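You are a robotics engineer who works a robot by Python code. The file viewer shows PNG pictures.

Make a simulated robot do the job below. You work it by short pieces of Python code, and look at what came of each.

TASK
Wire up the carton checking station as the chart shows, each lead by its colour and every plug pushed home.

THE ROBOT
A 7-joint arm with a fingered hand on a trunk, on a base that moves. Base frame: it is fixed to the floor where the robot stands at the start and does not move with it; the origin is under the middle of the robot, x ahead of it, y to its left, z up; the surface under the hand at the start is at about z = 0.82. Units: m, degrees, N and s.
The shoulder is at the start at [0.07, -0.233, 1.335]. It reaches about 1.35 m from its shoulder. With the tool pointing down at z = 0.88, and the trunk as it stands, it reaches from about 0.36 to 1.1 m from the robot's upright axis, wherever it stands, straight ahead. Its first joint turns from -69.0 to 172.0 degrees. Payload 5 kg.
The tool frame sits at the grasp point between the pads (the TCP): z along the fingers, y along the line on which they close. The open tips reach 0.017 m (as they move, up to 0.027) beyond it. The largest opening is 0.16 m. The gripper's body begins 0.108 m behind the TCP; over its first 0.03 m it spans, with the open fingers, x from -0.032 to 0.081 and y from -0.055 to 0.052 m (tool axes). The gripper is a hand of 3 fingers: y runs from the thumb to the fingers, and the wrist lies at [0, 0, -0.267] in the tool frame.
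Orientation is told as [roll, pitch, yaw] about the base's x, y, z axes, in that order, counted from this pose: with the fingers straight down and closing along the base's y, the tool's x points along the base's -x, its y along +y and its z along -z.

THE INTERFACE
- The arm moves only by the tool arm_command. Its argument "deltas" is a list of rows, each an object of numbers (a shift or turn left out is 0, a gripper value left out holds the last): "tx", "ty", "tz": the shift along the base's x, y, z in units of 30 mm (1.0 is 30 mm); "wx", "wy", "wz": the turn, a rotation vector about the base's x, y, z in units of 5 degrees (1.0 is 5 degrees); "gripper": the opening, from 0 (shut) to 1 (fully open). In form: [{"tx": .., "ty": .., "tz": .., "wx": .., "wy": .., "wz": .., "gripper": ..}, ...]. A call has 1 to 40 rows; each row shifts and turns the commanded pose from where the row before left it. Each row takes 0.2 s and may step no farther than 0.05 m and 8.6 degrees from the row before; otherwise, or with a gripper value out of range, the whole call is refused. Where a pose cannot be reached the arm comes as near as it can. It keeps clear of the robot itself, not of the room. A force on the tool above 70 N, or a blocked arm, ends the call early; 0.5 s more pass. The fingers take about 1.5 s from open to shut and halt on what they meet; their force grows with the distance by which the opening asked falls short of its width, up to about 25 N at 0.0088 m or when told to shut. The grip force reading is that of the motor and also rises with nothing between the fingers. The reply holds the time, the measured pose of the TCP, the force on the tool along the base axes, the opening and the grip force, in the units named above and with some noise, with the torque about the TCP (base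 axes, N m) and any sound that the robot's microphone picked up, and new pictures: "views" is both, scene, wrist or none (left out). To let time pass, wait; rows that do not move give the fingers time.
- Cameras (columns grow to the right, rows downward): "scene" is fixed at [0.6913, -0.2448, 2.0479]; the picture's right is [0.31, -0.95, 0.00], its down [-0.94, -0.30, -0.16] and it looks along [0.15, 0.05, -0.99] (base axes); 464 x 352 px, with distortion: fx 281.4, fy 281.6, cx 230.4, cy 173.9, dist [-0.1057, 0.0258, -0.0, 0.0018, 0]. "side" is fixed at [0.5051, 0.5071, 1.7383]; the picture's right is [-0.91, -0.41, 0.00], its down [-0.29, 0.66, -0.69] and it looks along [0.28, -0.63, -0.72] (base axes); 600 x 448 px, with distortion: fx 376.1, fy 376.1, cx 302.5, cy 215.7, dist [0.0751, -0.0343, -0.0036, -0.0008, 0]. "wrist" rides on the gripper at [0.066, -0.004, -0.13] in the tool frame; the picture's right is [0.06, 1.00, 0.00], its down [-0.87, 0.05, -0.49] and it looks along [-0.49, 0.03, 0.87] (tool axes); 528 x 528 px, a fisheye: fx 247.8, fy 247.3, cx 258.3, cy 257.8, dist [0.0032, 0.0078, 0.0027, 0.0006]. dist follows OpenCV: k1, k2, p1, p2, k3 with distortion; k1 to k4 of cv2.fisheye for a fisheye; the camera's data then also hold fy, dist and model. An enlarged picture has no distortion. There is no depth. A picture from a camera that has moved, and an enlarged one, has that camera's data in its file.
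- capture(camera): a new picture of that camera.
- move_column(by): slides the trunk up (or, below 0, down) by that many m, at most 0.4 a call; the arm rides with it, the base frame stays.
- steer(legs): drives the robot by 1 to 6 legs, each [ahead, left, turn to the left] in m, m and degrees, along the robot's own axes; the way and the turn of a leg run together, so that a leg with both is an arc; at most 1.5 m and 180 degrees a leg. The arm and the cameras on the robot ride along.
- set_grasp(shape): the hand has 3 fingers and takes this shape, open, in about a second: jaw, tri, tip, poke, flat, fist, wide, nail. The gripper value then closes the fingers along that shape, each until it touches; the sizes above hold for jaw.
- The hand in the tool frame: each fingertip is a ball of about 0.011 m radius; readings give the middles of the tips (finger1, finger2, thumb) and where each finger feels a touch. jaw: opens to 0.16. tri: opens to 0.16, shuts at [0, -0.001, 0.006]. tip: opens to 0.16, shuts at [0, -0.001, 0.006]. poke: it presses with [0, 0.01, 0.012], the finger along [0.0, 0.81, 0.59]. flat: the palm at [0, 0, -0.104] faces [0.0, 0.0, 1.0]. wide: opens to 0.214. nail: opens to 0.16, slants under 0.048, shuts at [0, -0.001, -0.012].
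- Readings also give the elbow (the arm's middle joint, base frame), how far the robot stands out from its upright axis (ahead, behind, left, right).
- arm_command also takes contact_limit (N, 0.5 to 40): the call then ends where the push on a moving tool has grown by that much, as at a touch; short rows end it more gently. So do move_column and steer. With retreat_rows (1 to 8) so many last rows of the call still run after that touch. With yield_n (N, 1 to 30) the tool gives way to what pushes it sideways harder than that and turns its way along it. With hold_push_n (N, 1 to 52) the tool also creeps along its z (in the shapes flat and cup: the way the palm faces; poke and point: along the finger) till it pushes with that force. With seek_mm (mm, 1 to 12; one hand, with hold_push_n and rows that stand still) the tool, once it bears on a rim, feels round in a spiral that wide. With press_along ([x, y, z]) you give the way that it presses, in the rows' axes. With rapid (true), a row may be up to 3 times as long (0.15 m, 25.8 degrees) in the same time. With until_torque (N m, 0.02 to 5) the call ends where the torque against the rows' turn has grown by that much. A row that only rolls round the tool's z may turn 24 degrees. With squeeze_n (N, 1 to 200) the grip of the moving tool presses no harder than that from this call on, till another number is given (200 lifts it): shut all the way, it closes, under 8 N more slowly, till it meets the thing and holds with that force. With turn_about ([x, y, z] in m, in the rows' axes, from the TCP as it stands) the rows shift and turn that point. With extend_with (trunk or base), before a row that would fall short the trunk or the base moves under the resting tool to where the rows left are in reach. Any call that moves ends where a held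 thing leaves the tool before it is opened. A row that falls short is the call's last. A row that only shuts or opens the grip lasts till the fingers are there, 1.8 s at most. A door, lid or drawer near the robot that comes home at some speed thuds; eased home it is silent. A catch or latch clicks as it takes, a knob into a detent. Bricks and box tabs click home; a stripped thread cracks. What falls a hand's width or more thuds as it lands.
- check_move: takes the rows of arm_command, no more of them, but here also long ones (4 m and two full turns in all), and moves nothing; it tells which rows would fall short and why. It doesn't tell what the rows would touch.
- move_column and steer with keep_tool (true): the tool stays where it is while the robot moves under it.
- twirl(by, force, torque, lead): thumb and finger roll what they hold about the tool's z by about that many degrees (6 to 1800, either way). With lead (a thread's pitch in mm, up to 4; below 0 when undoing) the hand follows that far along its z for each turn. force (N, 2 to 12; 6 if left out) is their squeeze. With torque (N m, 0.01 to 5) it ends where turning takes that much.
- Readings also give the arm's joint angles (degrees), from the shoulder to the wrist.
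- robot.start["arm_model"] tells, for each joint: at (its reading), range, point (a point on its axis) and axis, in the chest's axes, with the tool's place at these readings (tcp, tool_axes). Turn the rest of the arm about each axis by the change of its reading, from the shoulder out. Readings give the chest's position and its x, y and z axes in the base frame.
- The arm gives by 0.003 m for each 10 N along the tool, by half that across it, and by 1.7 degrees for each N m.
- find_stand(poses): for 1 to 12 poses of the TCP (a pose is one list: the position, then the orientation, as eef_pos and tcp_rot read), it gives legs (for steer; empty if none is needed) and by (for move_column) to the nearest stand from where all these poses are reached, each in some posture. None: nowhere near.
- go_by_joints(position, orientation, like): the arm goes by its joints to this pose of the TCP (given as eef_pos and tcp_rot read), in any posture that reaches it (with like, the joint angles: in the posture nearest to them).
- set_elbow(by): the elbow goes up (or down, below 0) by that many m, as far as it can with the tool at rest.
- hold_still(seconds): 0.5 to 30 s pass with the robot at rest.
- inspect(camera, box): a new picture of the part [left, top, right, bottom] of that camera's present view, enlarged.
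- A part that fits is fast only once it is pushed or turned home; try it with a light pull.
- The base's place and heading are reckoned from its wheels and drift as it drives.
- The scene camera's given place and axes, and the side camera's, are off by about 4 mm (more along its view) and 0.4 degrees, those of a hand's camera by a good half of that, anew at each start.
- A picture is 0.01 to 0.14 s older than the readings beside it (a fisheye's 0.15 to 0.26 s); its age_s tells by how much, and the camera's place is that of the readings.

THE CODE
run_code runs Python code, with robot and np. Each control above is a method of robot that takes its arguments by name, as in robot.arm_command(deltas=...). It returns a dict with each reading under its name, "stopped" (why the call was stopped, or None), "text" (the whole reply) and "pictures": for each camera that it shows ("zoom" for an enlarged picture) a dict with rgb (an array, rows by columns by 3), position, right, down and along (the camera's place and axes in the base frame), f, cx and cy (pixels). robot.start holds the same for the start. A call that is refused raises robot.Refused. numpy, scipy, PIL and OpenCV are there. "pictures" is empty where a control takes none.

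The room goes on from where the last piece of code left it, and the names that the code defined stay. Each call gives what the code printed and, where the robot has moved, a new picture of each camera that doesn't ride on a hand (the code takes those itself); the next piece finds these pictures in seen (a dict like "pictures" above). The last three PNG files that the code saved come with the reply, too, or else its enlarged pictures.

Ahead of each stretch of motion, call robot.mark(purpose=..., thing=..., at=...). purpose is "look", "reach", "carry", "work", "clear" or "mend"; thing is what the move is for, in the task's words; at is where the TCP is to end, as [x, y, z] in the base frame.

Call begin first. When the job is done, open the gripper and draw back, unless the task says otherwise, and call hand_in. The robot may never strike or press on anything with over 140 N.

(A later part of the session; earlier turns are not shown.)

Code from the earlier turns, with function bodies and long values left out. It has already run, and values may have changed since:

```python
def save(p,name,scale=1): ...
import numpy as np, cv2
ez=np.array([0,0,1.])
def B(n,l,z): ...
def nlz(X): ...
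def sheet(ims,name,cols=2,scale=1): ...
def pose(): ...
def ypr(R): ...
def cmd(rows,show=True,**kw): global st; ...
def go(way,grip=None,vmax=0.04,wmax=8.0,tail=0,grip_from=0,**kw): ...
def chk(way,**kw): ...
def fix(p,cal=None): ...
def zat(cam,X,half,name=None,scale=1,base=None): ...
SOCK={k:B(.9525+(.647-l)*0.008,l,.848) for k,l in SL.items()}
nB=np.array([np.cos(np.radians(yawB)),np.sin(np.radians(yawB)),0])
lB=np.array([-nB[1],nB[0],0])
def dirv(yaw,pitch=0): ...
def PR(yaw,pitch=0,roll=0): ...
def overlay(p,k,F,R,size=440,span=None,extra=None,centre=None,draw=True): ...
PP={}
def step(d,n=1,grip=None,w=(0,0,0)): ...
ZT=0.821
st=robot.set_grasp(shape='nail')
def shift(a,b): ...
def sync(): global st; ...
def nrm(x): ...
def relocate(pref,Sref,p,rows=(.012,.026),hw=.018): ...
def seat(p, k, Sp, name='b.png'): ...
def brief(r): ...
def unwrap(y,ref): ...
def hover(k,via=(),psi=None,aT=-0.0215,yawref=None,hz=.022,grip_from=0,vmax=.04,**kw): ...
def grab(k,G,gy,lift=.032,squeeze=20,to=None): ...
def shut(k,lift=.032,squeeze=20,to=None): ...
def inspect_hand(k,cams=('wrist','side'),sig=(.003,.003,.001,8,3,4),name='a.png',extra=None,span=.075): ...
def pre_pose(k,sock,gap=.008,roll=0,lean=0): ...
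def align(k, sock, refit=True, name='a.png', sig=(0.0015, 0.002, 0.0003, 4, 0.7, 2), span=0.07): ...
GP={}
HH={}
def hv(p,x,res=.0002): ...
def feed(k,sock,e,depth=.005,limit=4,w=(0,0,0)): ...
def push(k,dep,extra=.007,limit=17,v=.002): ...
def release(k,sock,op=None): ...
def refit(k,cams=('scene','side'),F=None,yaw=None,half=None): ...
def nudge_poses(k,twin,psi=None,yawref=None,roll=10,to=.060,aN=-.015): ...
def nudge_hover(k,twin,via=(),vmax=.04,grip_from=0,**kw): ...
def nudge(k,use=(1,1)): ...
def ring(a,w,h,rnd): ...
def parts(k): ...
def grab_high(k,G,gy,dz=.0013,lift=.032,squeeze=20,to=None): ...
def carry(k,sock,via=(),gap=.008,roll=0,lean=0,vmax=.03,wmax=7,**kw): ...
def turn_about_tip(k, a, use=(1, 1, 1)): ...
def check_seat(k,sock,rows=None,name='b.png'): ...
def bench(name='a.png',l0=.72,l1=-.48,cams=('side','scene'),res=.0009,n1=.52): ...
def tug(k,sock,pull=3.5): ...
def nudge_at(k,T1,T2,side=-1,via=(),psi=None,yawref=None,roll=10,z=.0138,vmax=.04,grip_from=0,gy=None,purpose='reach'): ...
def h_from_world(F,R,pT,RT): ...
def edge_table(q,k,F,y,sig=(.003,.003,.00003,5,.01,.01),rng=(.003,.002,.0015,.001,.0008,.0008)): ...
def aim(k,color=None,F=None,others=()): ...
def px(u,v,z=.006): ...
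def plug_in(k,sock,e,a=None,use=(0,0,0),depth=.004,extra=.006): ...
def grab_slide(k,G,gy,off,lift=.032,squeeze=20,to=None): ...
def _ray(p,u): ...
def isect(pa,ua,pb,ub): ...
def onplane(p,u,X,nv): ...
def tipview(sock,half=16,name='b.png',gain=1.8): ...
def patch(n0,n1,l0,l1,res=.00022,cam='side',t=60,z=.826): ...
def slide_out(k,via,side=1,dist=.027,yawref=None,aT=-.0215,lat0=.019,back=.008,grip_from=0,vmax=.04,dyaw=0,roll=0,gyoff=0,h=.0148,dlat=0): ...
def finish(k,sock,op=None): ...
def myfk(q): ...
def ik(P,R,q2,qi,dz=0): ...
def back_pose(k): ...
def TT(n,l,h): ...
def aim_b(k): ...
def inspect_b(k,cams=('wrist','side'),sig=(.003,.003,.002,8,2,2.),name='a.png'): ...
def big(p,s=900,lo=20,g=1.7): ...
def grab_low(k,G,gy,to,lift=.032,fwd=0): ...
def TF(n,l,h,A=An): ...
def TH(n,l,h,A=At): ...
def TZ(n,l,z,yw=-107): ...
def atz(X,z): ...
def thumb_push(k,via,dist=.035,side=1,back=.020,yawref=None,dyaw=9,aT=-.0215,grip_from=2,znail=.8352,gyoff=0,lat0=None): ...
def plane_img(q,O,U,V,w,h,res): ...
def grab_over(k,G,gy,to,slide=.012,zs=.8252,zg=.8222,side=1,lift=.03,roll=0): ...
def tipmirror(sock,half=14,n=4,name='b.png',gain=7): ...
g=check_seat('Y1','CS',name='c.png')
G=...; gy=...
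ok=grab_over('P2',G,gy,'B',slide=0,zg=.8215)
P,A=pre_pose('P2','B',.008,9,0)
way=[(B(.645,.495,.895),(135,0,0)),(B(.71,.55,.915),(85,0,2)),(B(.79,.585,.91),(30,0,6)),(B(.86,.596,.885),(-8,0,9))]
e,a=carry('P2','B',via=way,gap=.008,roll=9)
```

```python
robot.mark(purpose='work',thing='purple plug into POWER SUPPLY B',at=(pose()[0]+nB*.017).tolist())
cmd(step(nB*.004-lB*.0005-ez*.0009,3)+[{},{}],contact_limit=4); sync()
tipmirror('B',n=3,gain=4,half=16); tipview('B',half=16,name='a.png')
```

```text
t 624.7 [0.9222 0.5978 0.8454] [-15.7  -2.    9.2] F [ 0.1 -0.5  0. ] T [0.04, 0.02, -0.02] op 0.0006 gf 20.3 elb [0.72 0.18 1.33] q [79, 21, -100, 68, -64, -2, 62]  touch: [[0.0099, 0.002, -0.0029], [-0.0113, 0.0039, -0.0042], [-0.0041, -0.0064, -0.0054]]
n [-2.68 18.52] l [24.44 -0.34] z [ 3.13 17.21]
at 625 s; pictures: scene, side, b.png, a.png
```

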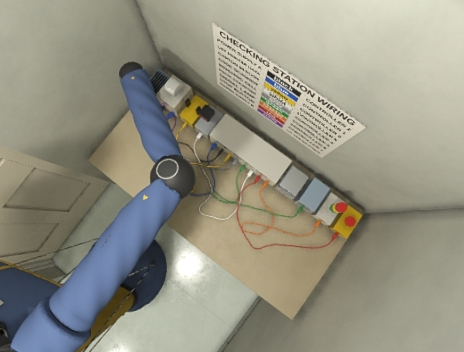

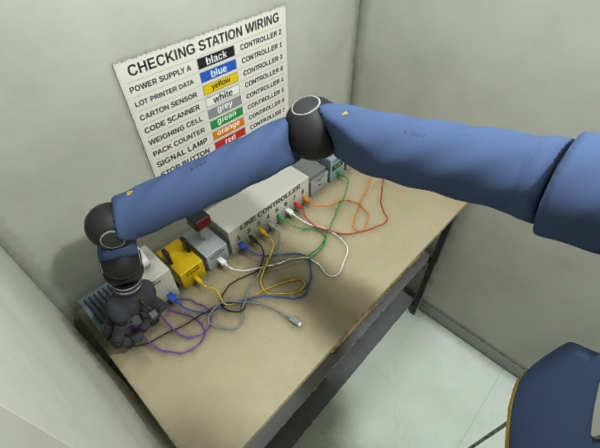

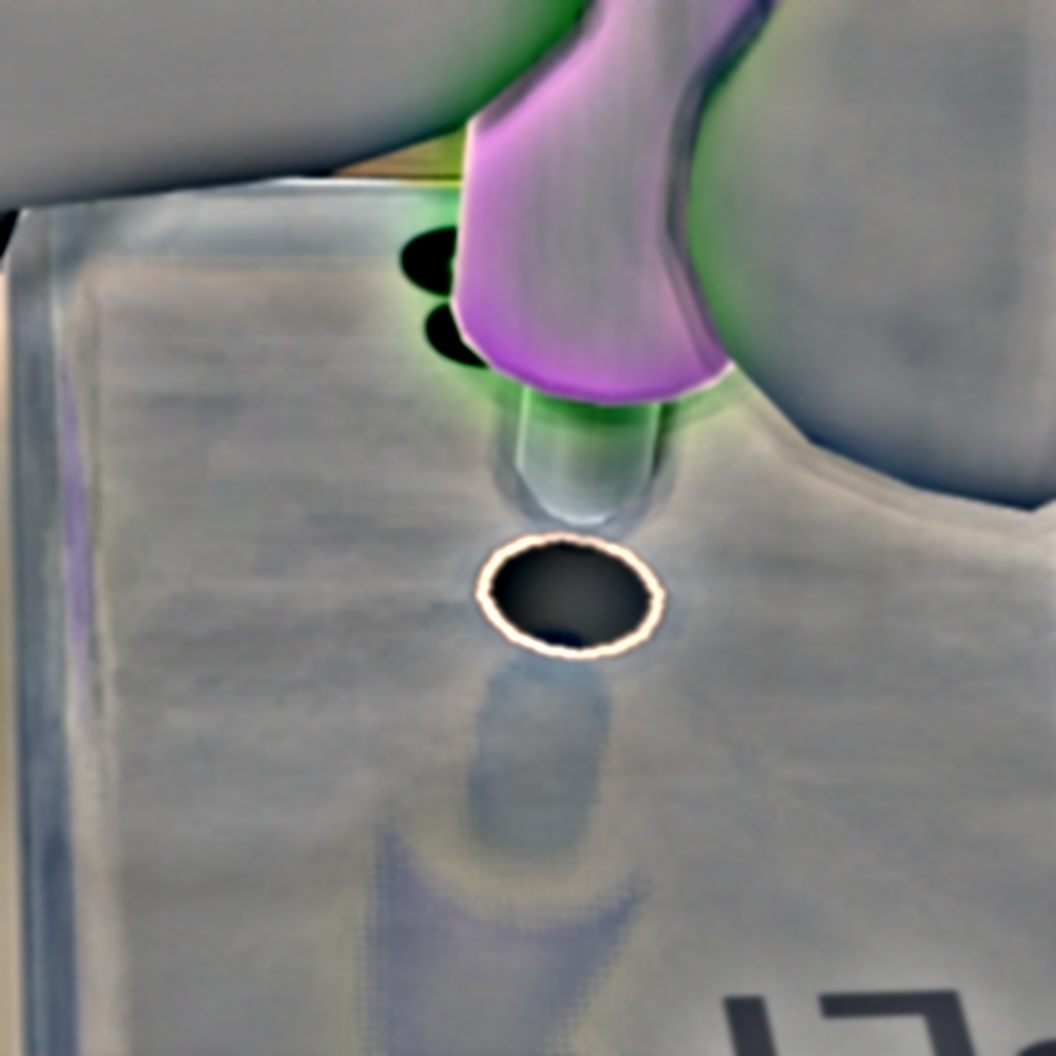

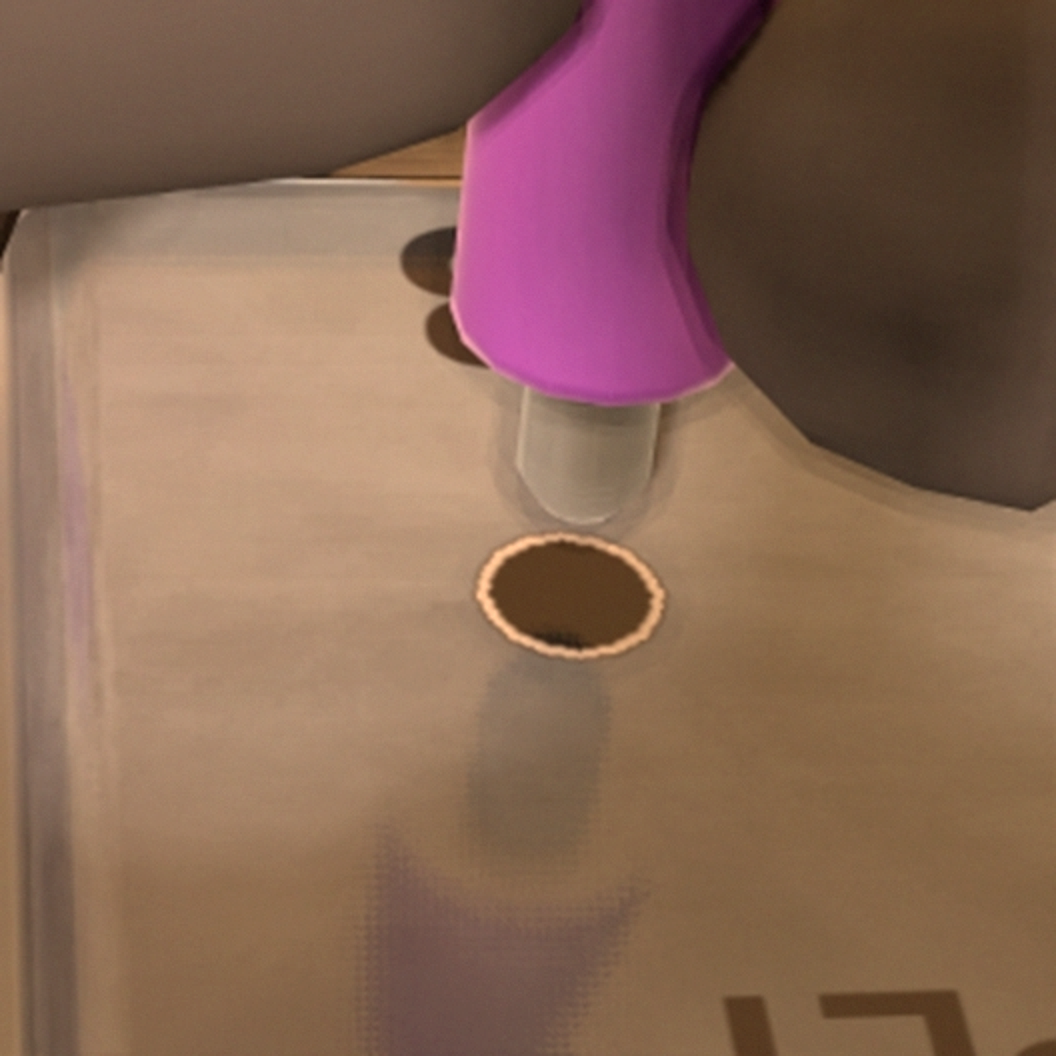

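```python
e=np.array([-.0041,0.0,-.0011])
dep=feed('P2','B',e,depth=.0045,limit=4); tipview('B',half=22,gain=1.7); print(st['fingertips'])
```

```text
t 626.9 [0.9299 0.5973 0.8477] [-15.8  -2.    9.2] F [-0.2 -0.4 -0.3] T [-0.01, 0.02, 0.01] op 0.0003 gf 19.5 elb [0.72 0.18 1.33] q [80, 20, -100, 67, -64, -1, 62] stopped in row 7: the force on the tool changed by as much a touch: [[0.0095, 0.002, -0.0047], [-0.0121, 0.0039, -0.0034], [-0.0048, -0.0067, -0.0051]]
depth mm 4.0
n [-2.75 19.59] l [25.14 -0.2 ] z [ 3.32 16.83] [[0.0149, 0.0101, -0.0115], [-0.0145, 0.0108, -0.0114], [-0.0004, -0.0143, -0.0129]]
at 627 s; pictures: scene, side, b.png
```

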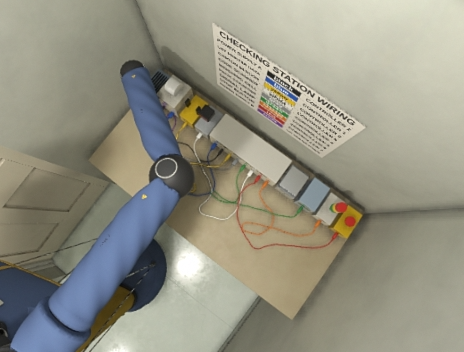

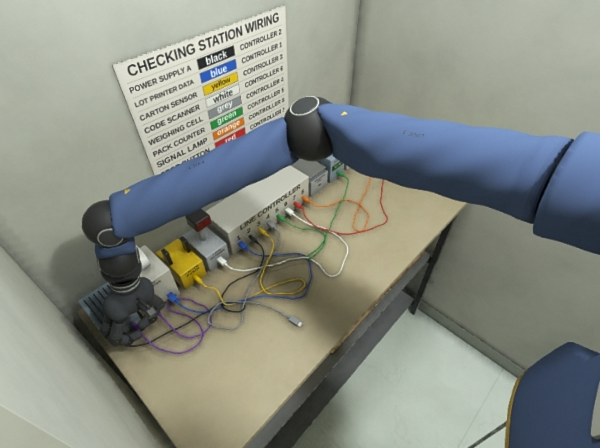

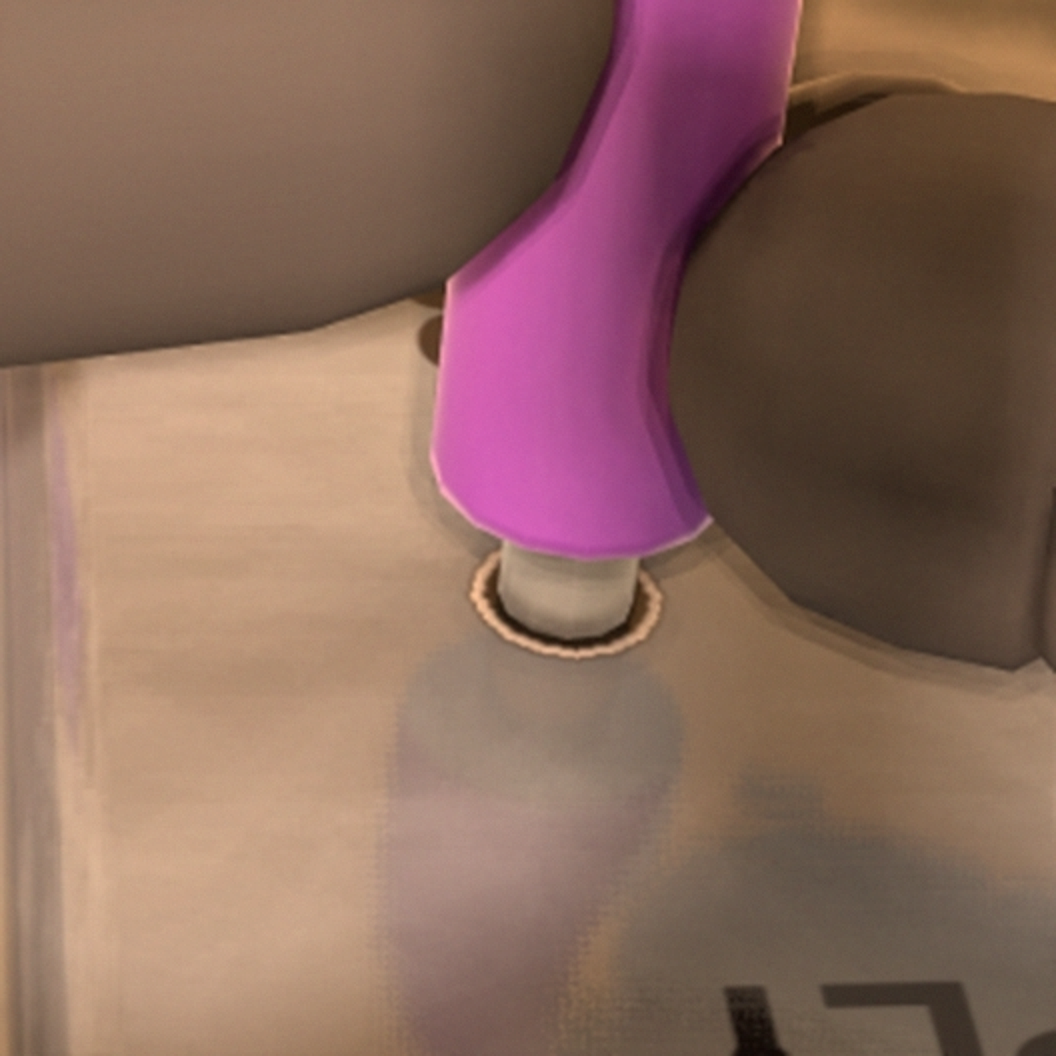

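```python
cmd([dict(gripper=0.0)],squeeze_n=25,show=False); P0=pose()[0]
cmd(step(nB*.012,8)+[{},{}],contact_limit=19); sync(); print('snap' in st['text'],(pose()[0]-P0)@nB+dep); print(st['fingertips'])
p=zat('wrist',SOCK['B']-nB*.004,25); save(big(p,800,0,1.6),'a.png'); g=check_seat('P2','B')
```

```text
t 629.6 [0.9359 0.598  0.8464] [-15.6  -2.    9.2] F [-15.5  -1.3   0.5] T [-0.03, -0.08, -0.08] op 0.0 gf 24.7 elb [0.72 0.18 1.33] q [80, 20, -100, 65, -64, -1, 60]  touch: [[0.0113, 0.0021, -0.0039], [-0.012, 0.0038, -0.0041], [-0.0039, -0.0058, -0.0036]] heard: snap
True 0.010353064874769804
[[0.0146, 0.0097, -0.0117], [-0.0145, 0.0108, -0.0114], [0.0, -0.0136, -0.0125]]
match 0.89 gap mm -0.3
at 630 s; pictures: scene, side, a.png, b.png
```

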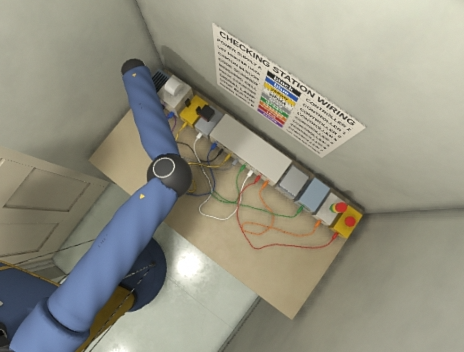

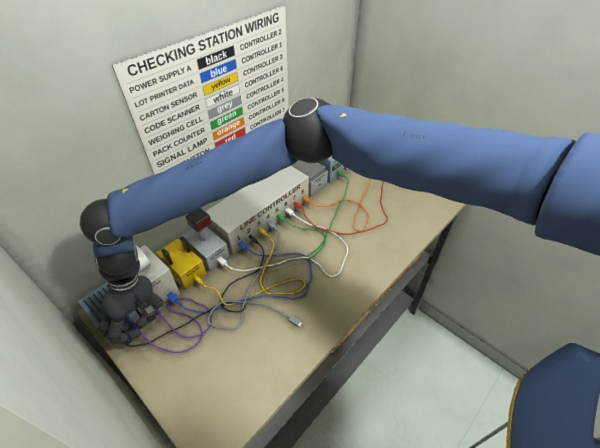

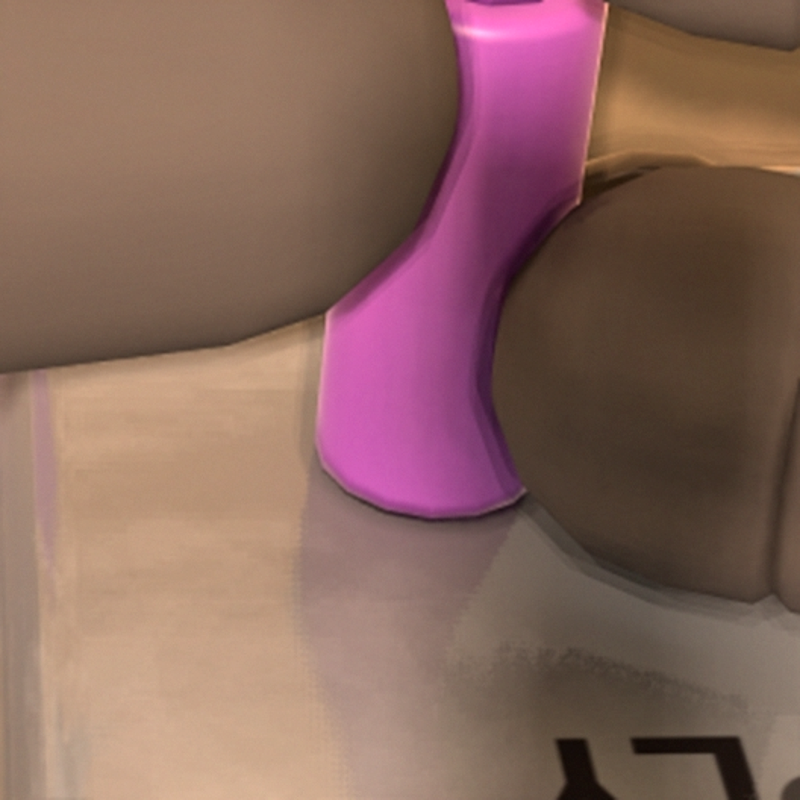

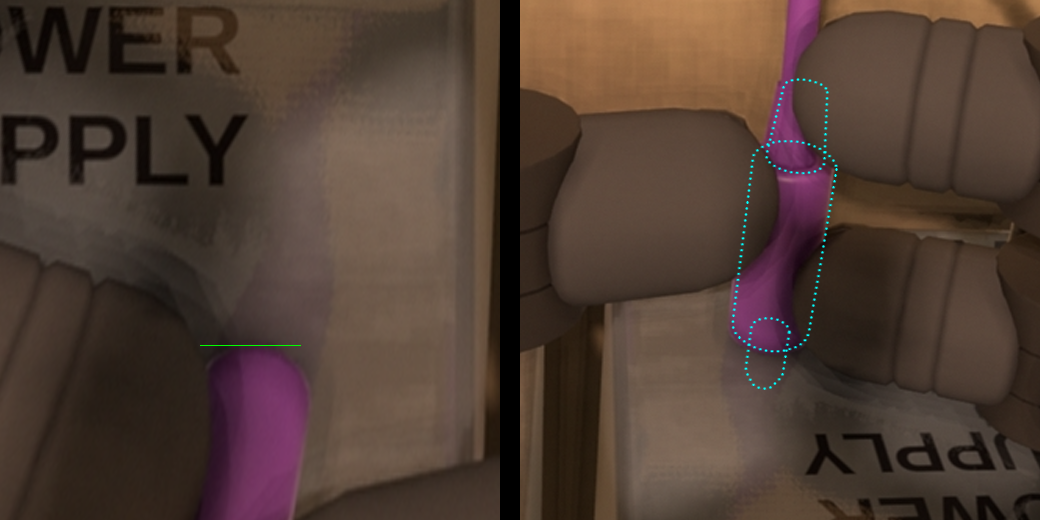

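```python
def soft_tug(k,sock,want=1.8):
    F=np.array(st.get('mean force',st['wrist_force']))@nB
    for i in range(4):
        if F>=want: break
        d=(want+.7-F)/(5200 if i==0 else 3300); cmd(step(-nB*d,2)+[{},{}]); F=np.array(st['mean force'])@nB
    return check_seat(k,sock,name='c.png'),F
g,F=soft_tug('P2','B'); print(g,F)
if g<.0004 and F>1.2: release('P2','B',op=.018); g=check_seat('P2','B',name='c.png')
img=np.array(patch(.62,.98,.52,.05,res=.00036)); save(img,'a.png')
img=np.array(patch(.74,.90,.48,.26,res=.00017,t=45)); save(img,'b.png')
```

```text
t 630.5 [0.9358 0.5979 0.8467] [-15.6  -2.    9.2] F [-8.6 -1.2 -0.8] T [-0.05, 0.02, -0.02] op 0.0 gf 24.8 elb [0.72 0.19 1.33] q [80, 20, -100, 65, -64, -1, 61]  touch: [[0.011, 0.002, -0.0036], [-0.0126, 0.0027, -0.0039], [-0.0035, -0.0058, -0.0043]]
t 631.4 [0.9356 0.5979 0.8469] [-15.7  -2.1   9.2] F [ 5.3 -0.8 -0.9] T [0.03, 0.06, -0.02] op 0.0 gf 24.9 elb [0.72 0.18 1.33] q [80, 20, -100, 66, -64, -1, 61]  touch: [[0.0108, 0.0016, -0.0037], [-0.0121, 0.0044, -0.0037], [-0.0042, -0.0059, -0.0038]]
match 0.89 gap mm -0.4
-0.0004066362690860136 5.326419667179461
t 633.2 [0.9344 0.5984 0.8475] [-15.6  -2.1   9.1] F [ 0.5  0.7 -0.2] T [-0.13, 0.03, -0.05] op 0.0176 gf 0.0 elb [0.72 0.19 1.33] q [80, 20, -100, 66, -64, -1, 61]  touch: [-, -, [-0.0002, -0.0571, -0.0144]]
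match 0.87 gap mm -0.3
at 633 s; pictures: scene, side, c.png, a.png, b.png
```

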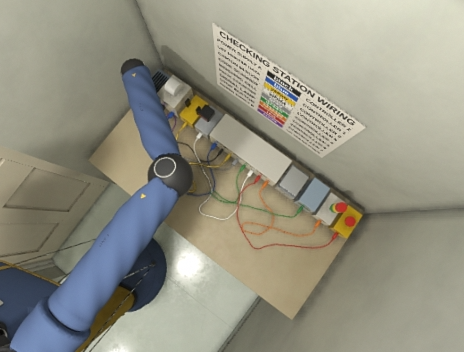

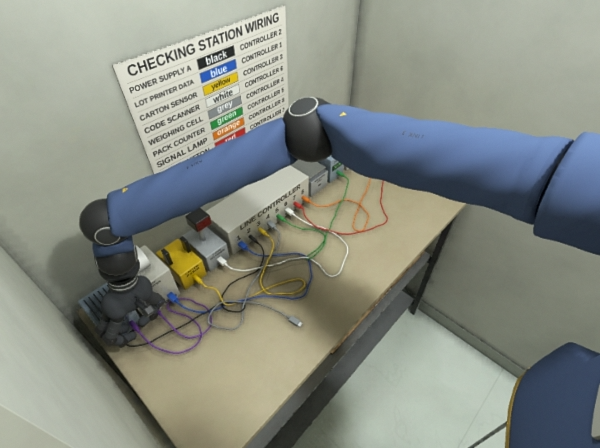

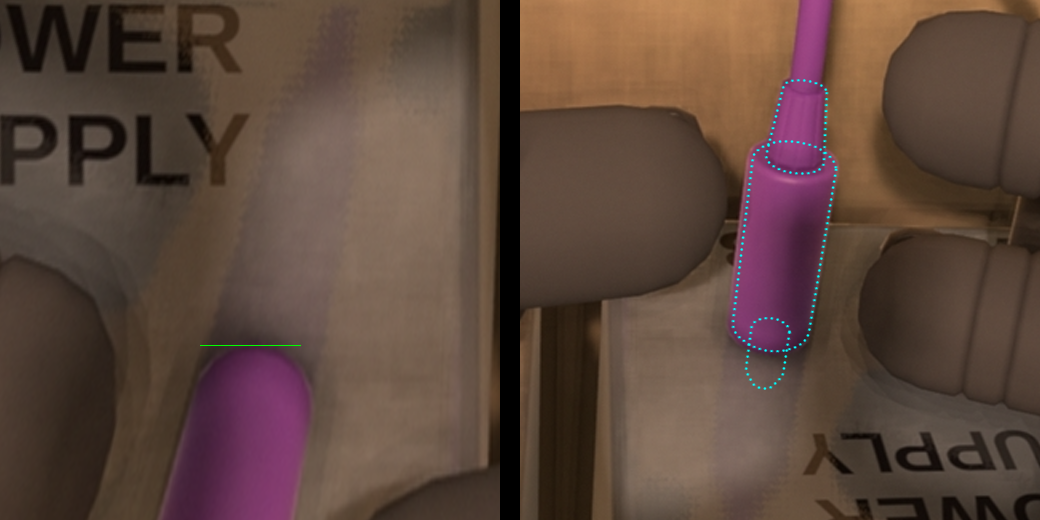

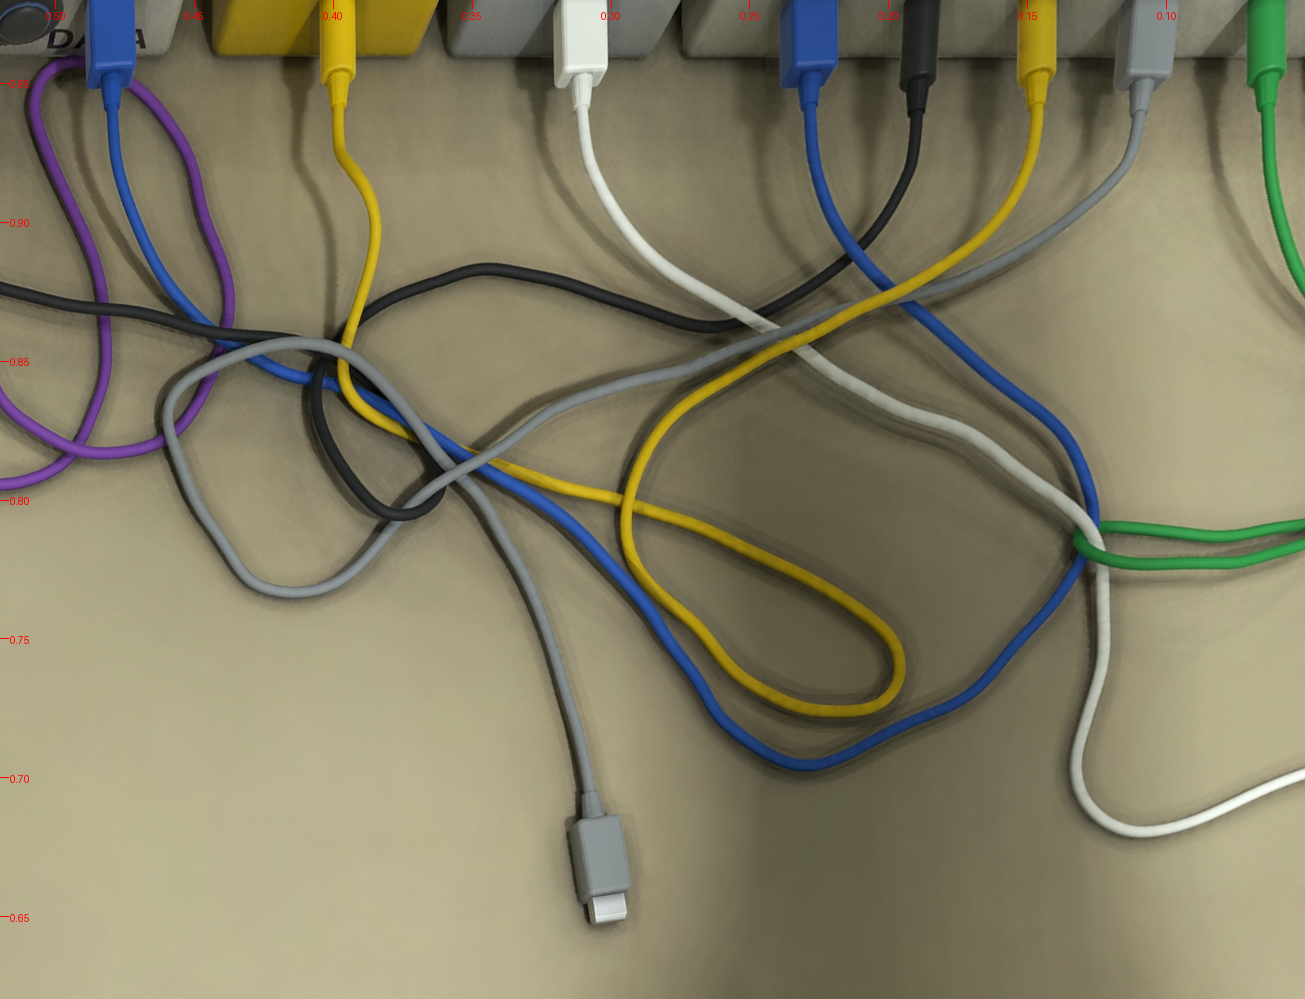

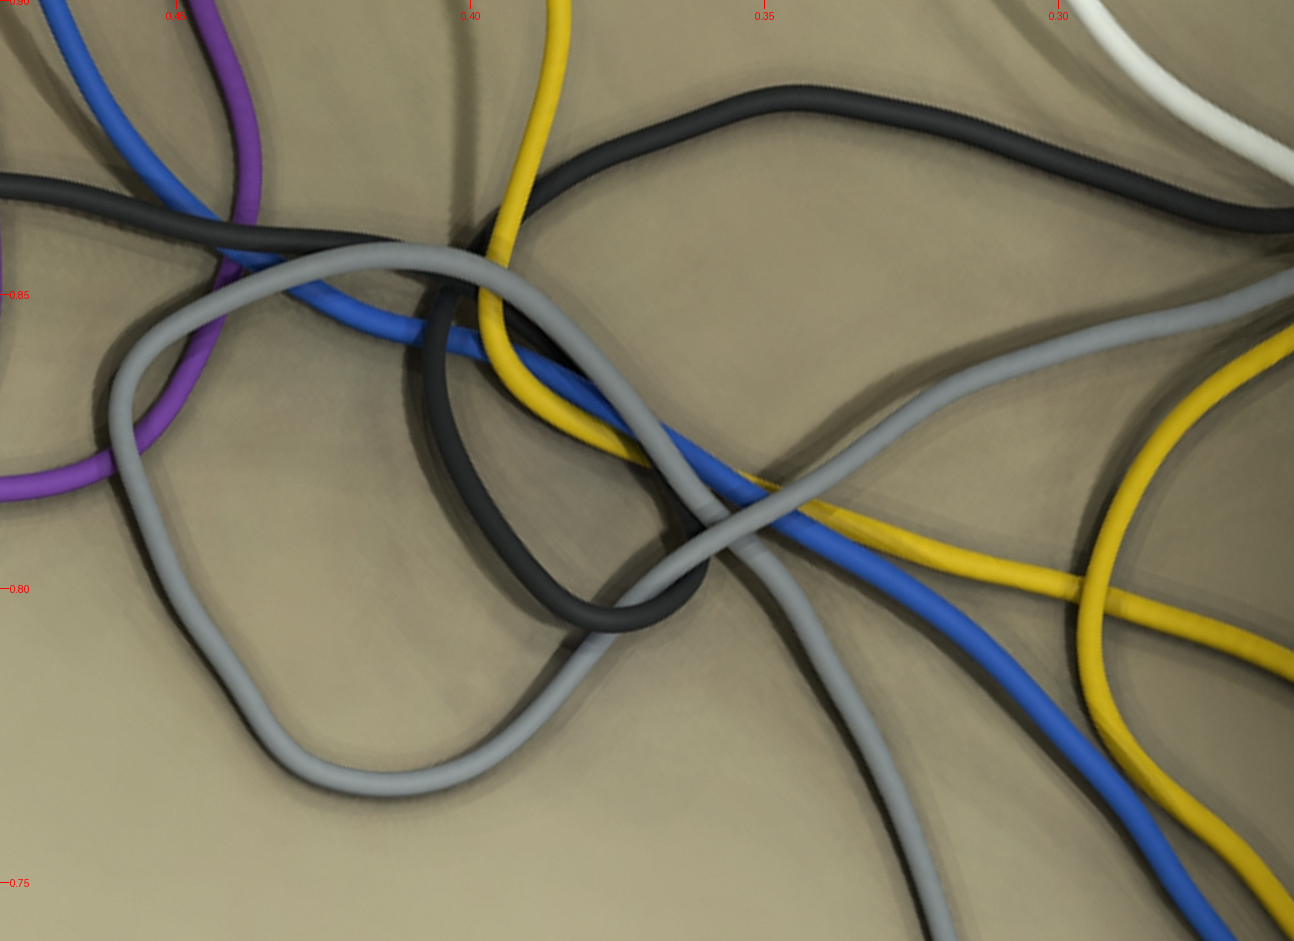

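```python
PP['G1']=(B(.658,.3025,ZT+.00475),168.); GP['G1']=(None,-.0215); sh=[]; res=[]
for cam,h in (('side',30),('scene',24)):
    p=zat(cam,PP['G1'][0],h); q=fix(p)
    try:
        f,y=edge_table(q,'G1',*PP['G1']); f,y=edge_table(q,'G1',f,y); print(cam,nlz(f),y); res.append((f,y)); sh.append(overlay(q,'G1',f,PR(y),size=500,span=.09))
    except Exception as ex: print(cam,ex)
sheet(sh,'b.png',cols=2)
bench('a.png',l0=.36,l1=-.46,res=.0007,cams=('scene',))
```

```text
side 'pT'
scene 'pT'
Traceback (most recent call last):
  File "code263", line 7, in <module>
    sheet(sh,'b.png',cols=2)
    ~~~~~^^^^^^^^^^^^^^^^^^^
  File "code7", line 12, in sheet
    h=max(i.shape[0] for i in ims); w=max(i.shape[1] for i in ims); rows=(len(ims)+cols-1)//cols
ValueError: max() iterable argument is empty
at 633 s; pictures: 2339_zoom.png, 2340_zoom.png
```

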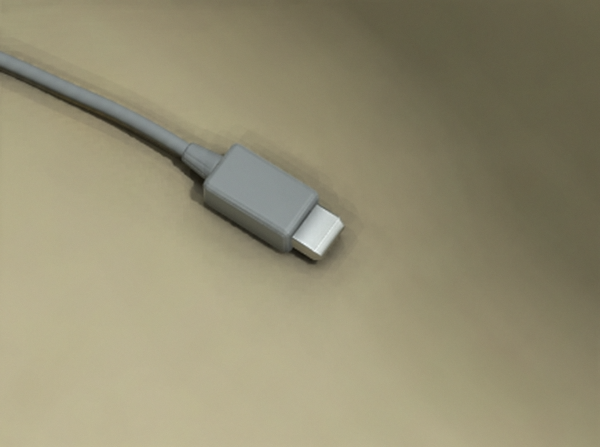

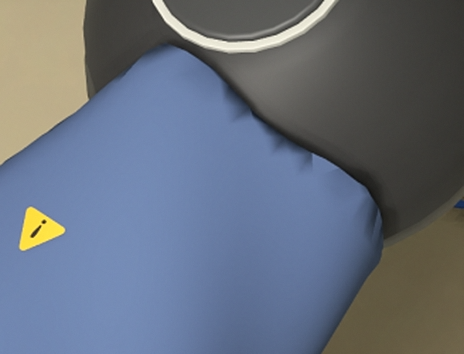

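```python
p=zat('side',PP['G1'][0],30); q=fix(p); ims=[overlay(q,'G1',PP['G1'][0],PR(PP['G1'][1]),size=500,span=.09)]
q['pT'],q['RT'],q['tips']=pose()[0],pose()[1],st['fingertips']
try:
    f,y=edge_table(q,'G1',*PP['G1']); print(nlz(f),y); ims.append(overlay(q,'G1',f,PR(y),size=500,span=.09))
except Exception as ex: print(ex)
sheet(ims,'b.png',cols=2)
bench('a.png',l0=.36,l1=-.46,res=.0007,cams=('scene',))
```

```text
[0.6579 0.303  0.8257] 169.65537085704716
at 633 s; pictures: b.png, a.png
```

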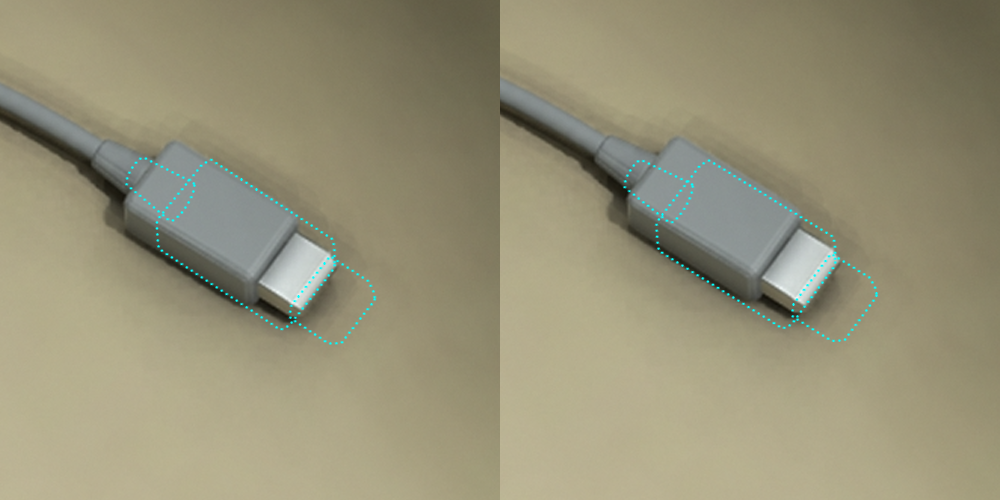

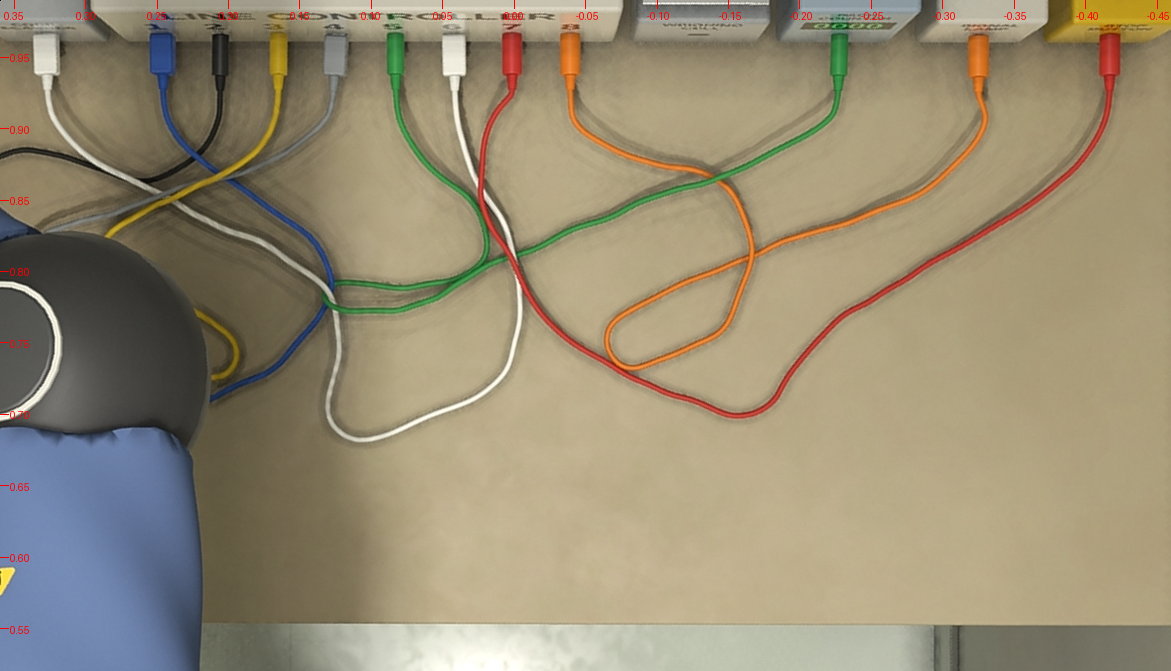

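```python
p=zat('side',PP['G1'][0],30); ims=[overlay(p,'G1',PP['G1'][0],PR(PP['G1'][1]),size=500,span=.09)]
q=dict(p); q['pT'],q['RT'],q['tips']=pose()[0],pose()[1],st['fingertips']
f,y=edge_table(q,'G1',*PP['G1']); print(nlz(f),y); ims.append(overlay(q,'G1',f,PR(y),size=500,span=.09))
sheet(ims,'b.png',cols=2)
```

```text
[0.6589 0.3023 0.8257] 169.8001075409913
at 633 s; pictures: b.png
```

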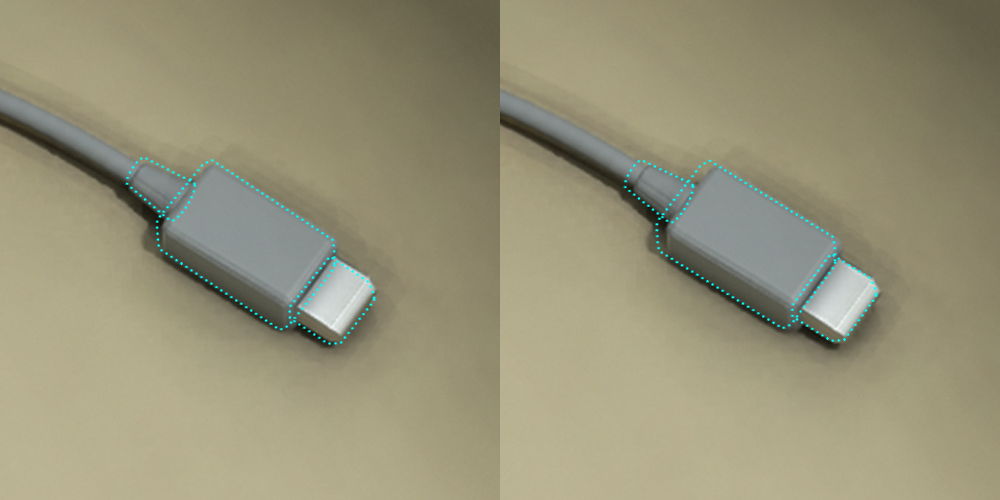

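```python
PP['G1']=(B(.6578,.3024,ZT+.00475),169.); G,gy=back_pose('G1'); G=G+dirv(169)*.003; print(nlz(G),gy)
sync(); P,R=pose(); A0=tuple(ypr(R)); A=(gy,0,0)
way=[(P+ez*.012-nB*.001,A0),(P+ez*.04-nB*.018-lB*.004,A0),(B(.80,.45,.91),(-18,0,3)),(G+ez*.06+nB*.012+lB*.015,A),(G+ez*.024,A)]
chk(way)
robot.mark(purpose='reach',thing='grey lead plug',at=G.tolist())
go(way,grip=.024,grip_from=2,tail=2)
G,gy=aim_b('G1'); print(nlz(G),gy,nlz(pose()[0]))
```

```text
[0.6791 0.3042 0.8215] -21.0
13 rows; every row is in reach
t 636.3 [0.6778 0.3038 0.8447] [-21.1   0.1  -0.2] F [ 0.2 -0.4 -0.3] T [0.02, 0.0, 0.0] op 0.0224 gf 0.1 elb [ 0.66 -0.09  1.36] q [80, 49, -108, 116, -70, -17, 86] 
plug [0.6588 0.3032 0.8257] 169.8 moved [-1.1 -0.7] hand err a,b,z [ 5.3  4.  23.2] yaw err 159.1
[0.683  0.3057 0.8215] -20.239072829672352 [0.678  0.3035 0.8447]
at 636 s; pictures: scene, side, a.png
```

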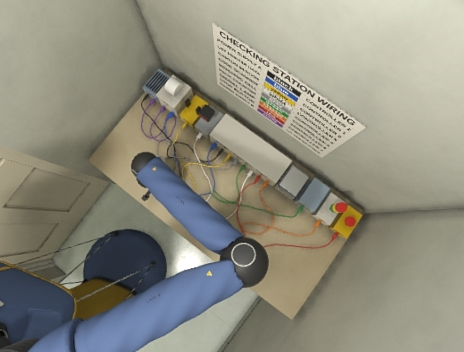

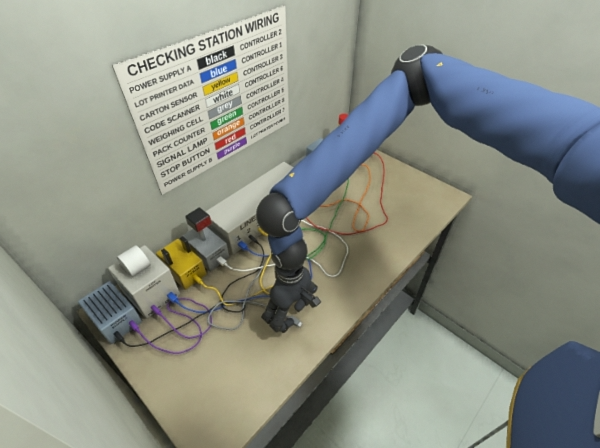

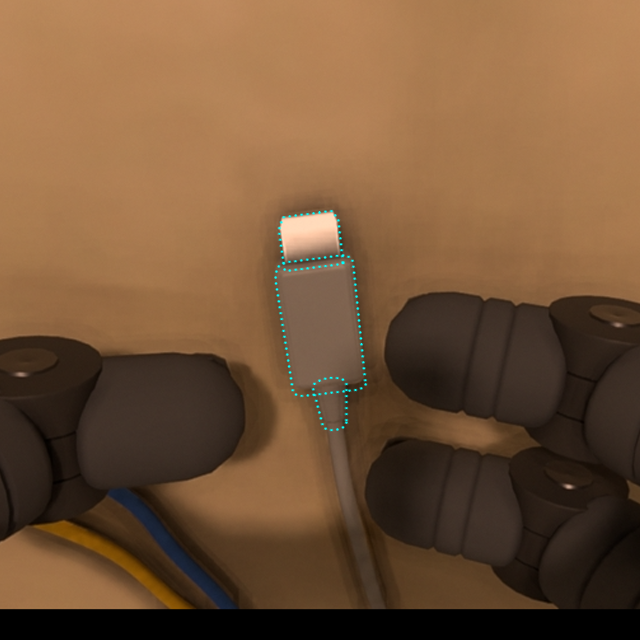

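```python
ok=grab_low('G1',G,gy,'WC',fwd=.004)
if ok:
    HH['G1']=np.array([.021,-.0026,-.0083,180-7.5,0,0]); inspect_b('G1',cams=('wrist',)); print(st['fingertips'])
```

```text
t 637.9 [0.6794 0.3068 0.8197] [-20.1  -0.2   0.2] F [-0.5  0.   0. ] T [0.0, -0.01, -0.02] op 0.0224 gf 0.0 elb [ 0.66 -0.09  1.35] q [79, 48, -109, 114, -68, -18, 83] 
t 638.5 [0.6803 0.3048 0.8193] [-20.1  -0.2   0.2] F [-0.3  0.1  0.1] T [0.04, 0.0, 0.02] op 0.0224 gf 0.0 elb [ 0.66 -0.08  1.35] q [79, 48, -109, 114, -68, -18, 83]  touch: [-, [-0.0141, 0.0168, -0.0015], -]
t 639.7 [0.6789 0.3051 0.8189] [-20.1  -0.2   0.2] F [-0.5  0.9  2.4] T [0.0, 0.0, -0.03] op 0.0101 gf 4.9 elb [ 0.67 -0.09  1.34] q [78, 48, -109, 114, -67, -18, 83]  touch: [[0.0134, 0.0091, -0.0091], [-0.0135, 0.0059, -0.0084], [0.0017, -0.0078, -0.0129]]
t 640.6 [0.6797 0.305  0.8334] [-20.1  -0.1   0.1] F [-0.5  1.   0.3] T [0.04, 0.0, 0.01] op 0.0096 gf 5.2 elb [ 0.66 -0.09  1.35] q [79, 49, -108, 115, -69, -18, 84]  touch: [[0.0141, 0.0057, -0.0117], [-0.0134, 0.0052, -0.0079], [0.0012, -0.0075, -0.0132]]
t 641.5 [0.6791 0.3053 0.8488] [-20.1  -0.1   0. ] F [-0.1 -0.7  0. ] T [-0.01, 0.0, -0.02] op 0.007 gf 20.3 elb [ 0.66 -0.09  1.36] q [80, 49, -108, 116, -70, -17, 85]  touch: [[0.0144, 0.007, -0.0122], [-0.0144, 0.0053, -0.0079], [0.0018, -0.0068, -0.011]]
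[[0.0155, 0.0152, -0.0122], [-0.0151, 0.0135, -0.0122], [-0.0001, -0.0166, -0.0133]]
hand fit F [21.1 -2.  -7.5] psi,pitch,roll [172.7  -2.8  -0.2] tip [31.  -3.3 -7. ] +- [0.3 0.1 1.1] [0.4 1.6 1.7]
[[0.0155, 0.0152, -0.0122], [-0.0151, 0.0135, -0.0122], [-0.0001, -0.0166, -0.0133]]
at 642 s; pictures: scene, side, a.png
```

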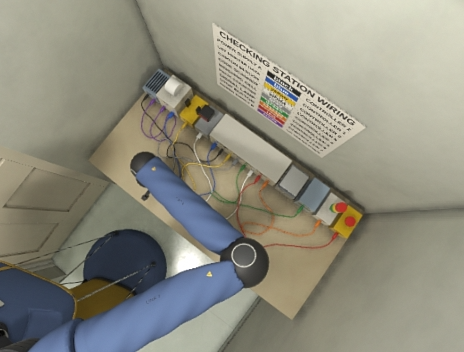

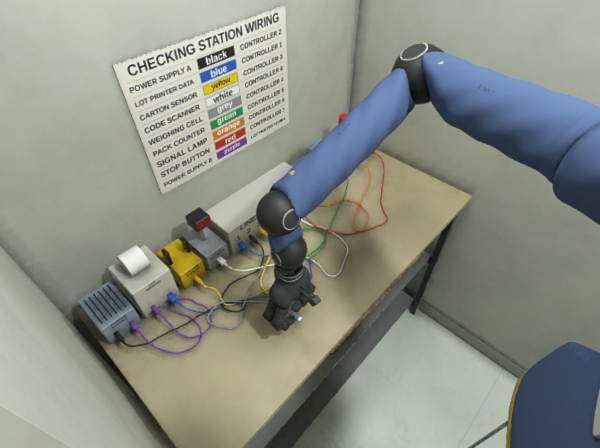

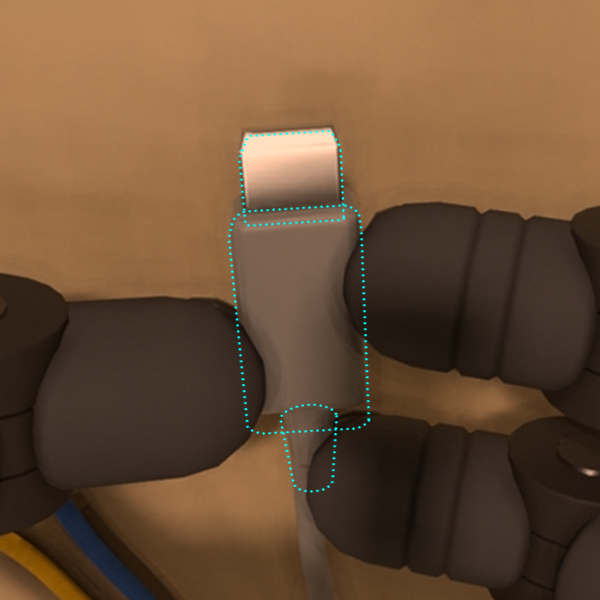

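```python
robot.mark(purpose='carry',thing='grey plug toward WEIGHING CELL',at=B(.63,-.12,.82).tolist())
way=[(B(.672,.25,.88),(0,0,0)),(B(.66,.13,.895),(30,0,0)),(B(.645,-.01,.89),(48,0,0))]
chk(way+[(B(.635,-.15,.87),(60,0,0)),(B(.63,-.12,.825),(73,0,0))])
go(way,vmax=.025,tail=3); print(st.get('mean force'))
img=np.array(patch(.60,.98,.52,-.08,res=.00046)); save(img,'a.png')
```

```text
16 rows; every row is in reach
t 646.4 [ 0.6436 -0.0105  0.8931] [47.9 -0.1  0.1] F [ 0.3  0.8 -0.2] T [0.03, 0.01, -0.02] op 0.0066 gf 20.0 elb [ 0.43 -0.33  1.42] q [85, 85, -111, 122, -68, -14, -13]  touch: [[0.0135, 0.0077, -0.0122], [-0.014, 0.0053, -0.0051], [0.0029, -0.0065, -0.0096]]
[0.56, 0.68, -0.23]
at 649 s; pictures: scene, side, a.png
```

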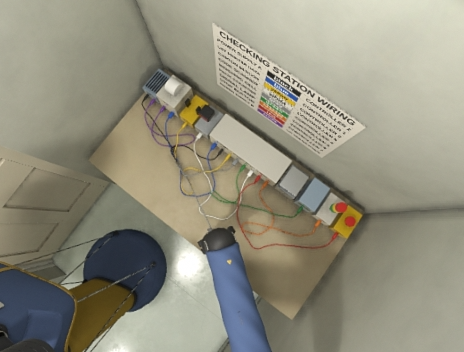

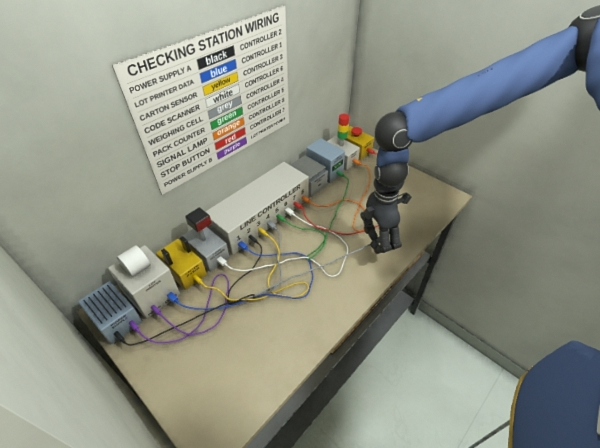

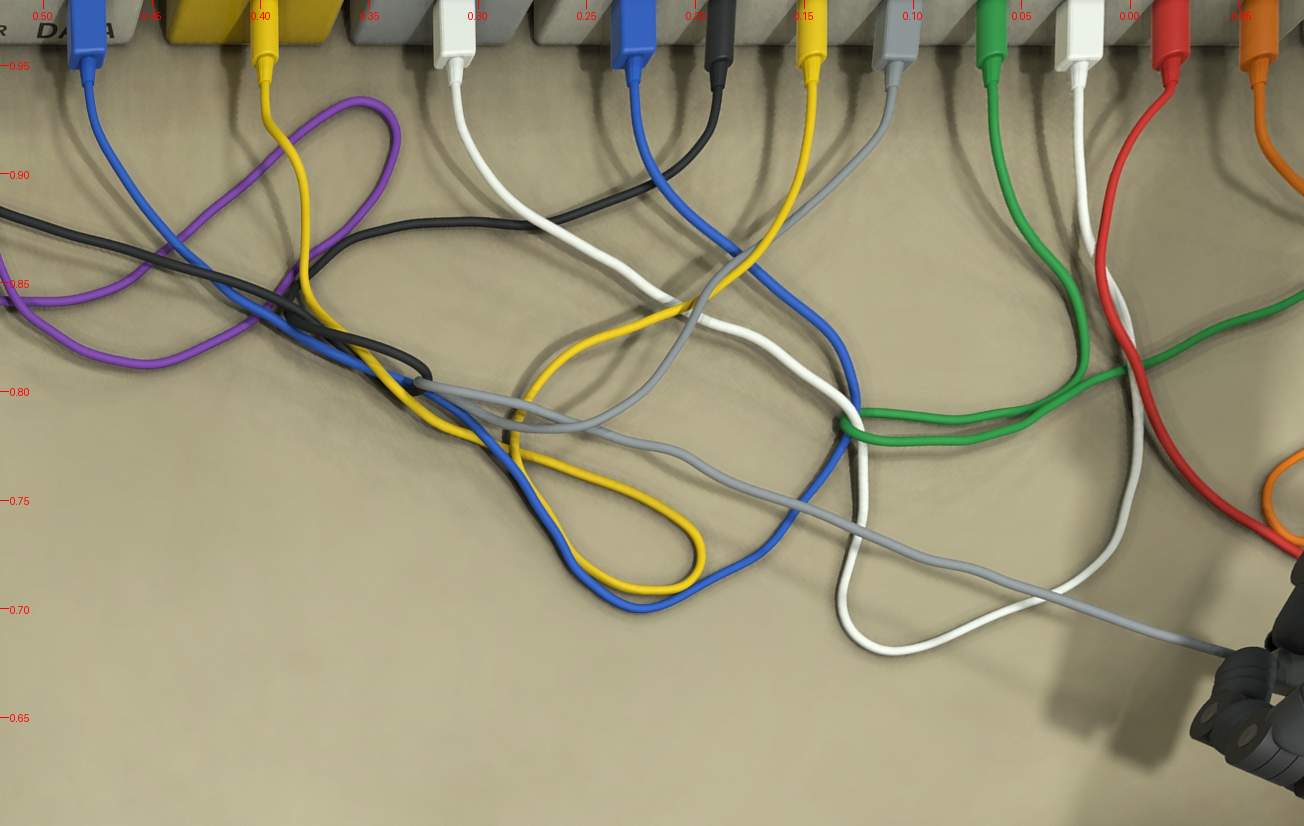

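```python
go([(B(.648,-.07,.88),(55,0,0)),(B(.65,-.122,.87),(58,0,0))],vmax=.005,contact_limit=2.5,tail=3); print(st.get('mean force'), st['stopped'])
img=np.array(patch(.60,.98,.68,-.08,res=.00056)); save(img,'a.png')
```

```text
t 652.3 [ 0.6505 -0.0614  0.8783] [54.2  0.1  0.2] F [0.6 1.2 0.1] T [-0.03, 0.01, -0.01] op 0.0066 gf 20.2 elb [ 0.4  -0.35  1.42] q [83, 89, -110, 119, -66, -13, -27] stopped in row 14: the force on the tool changed by as much  touch: [[0.0145, 0.0073, -0.0123], [-0.0131, 0.0037, -0.0047], [0.0029, -0.007, -0.0088]]
None stopped in row 14: the force on the tool changed by as much as was asked; the commanded pose now lies on the row's line, as far along as the tool got
at 666 s; pictures: scene, side, a.png
```

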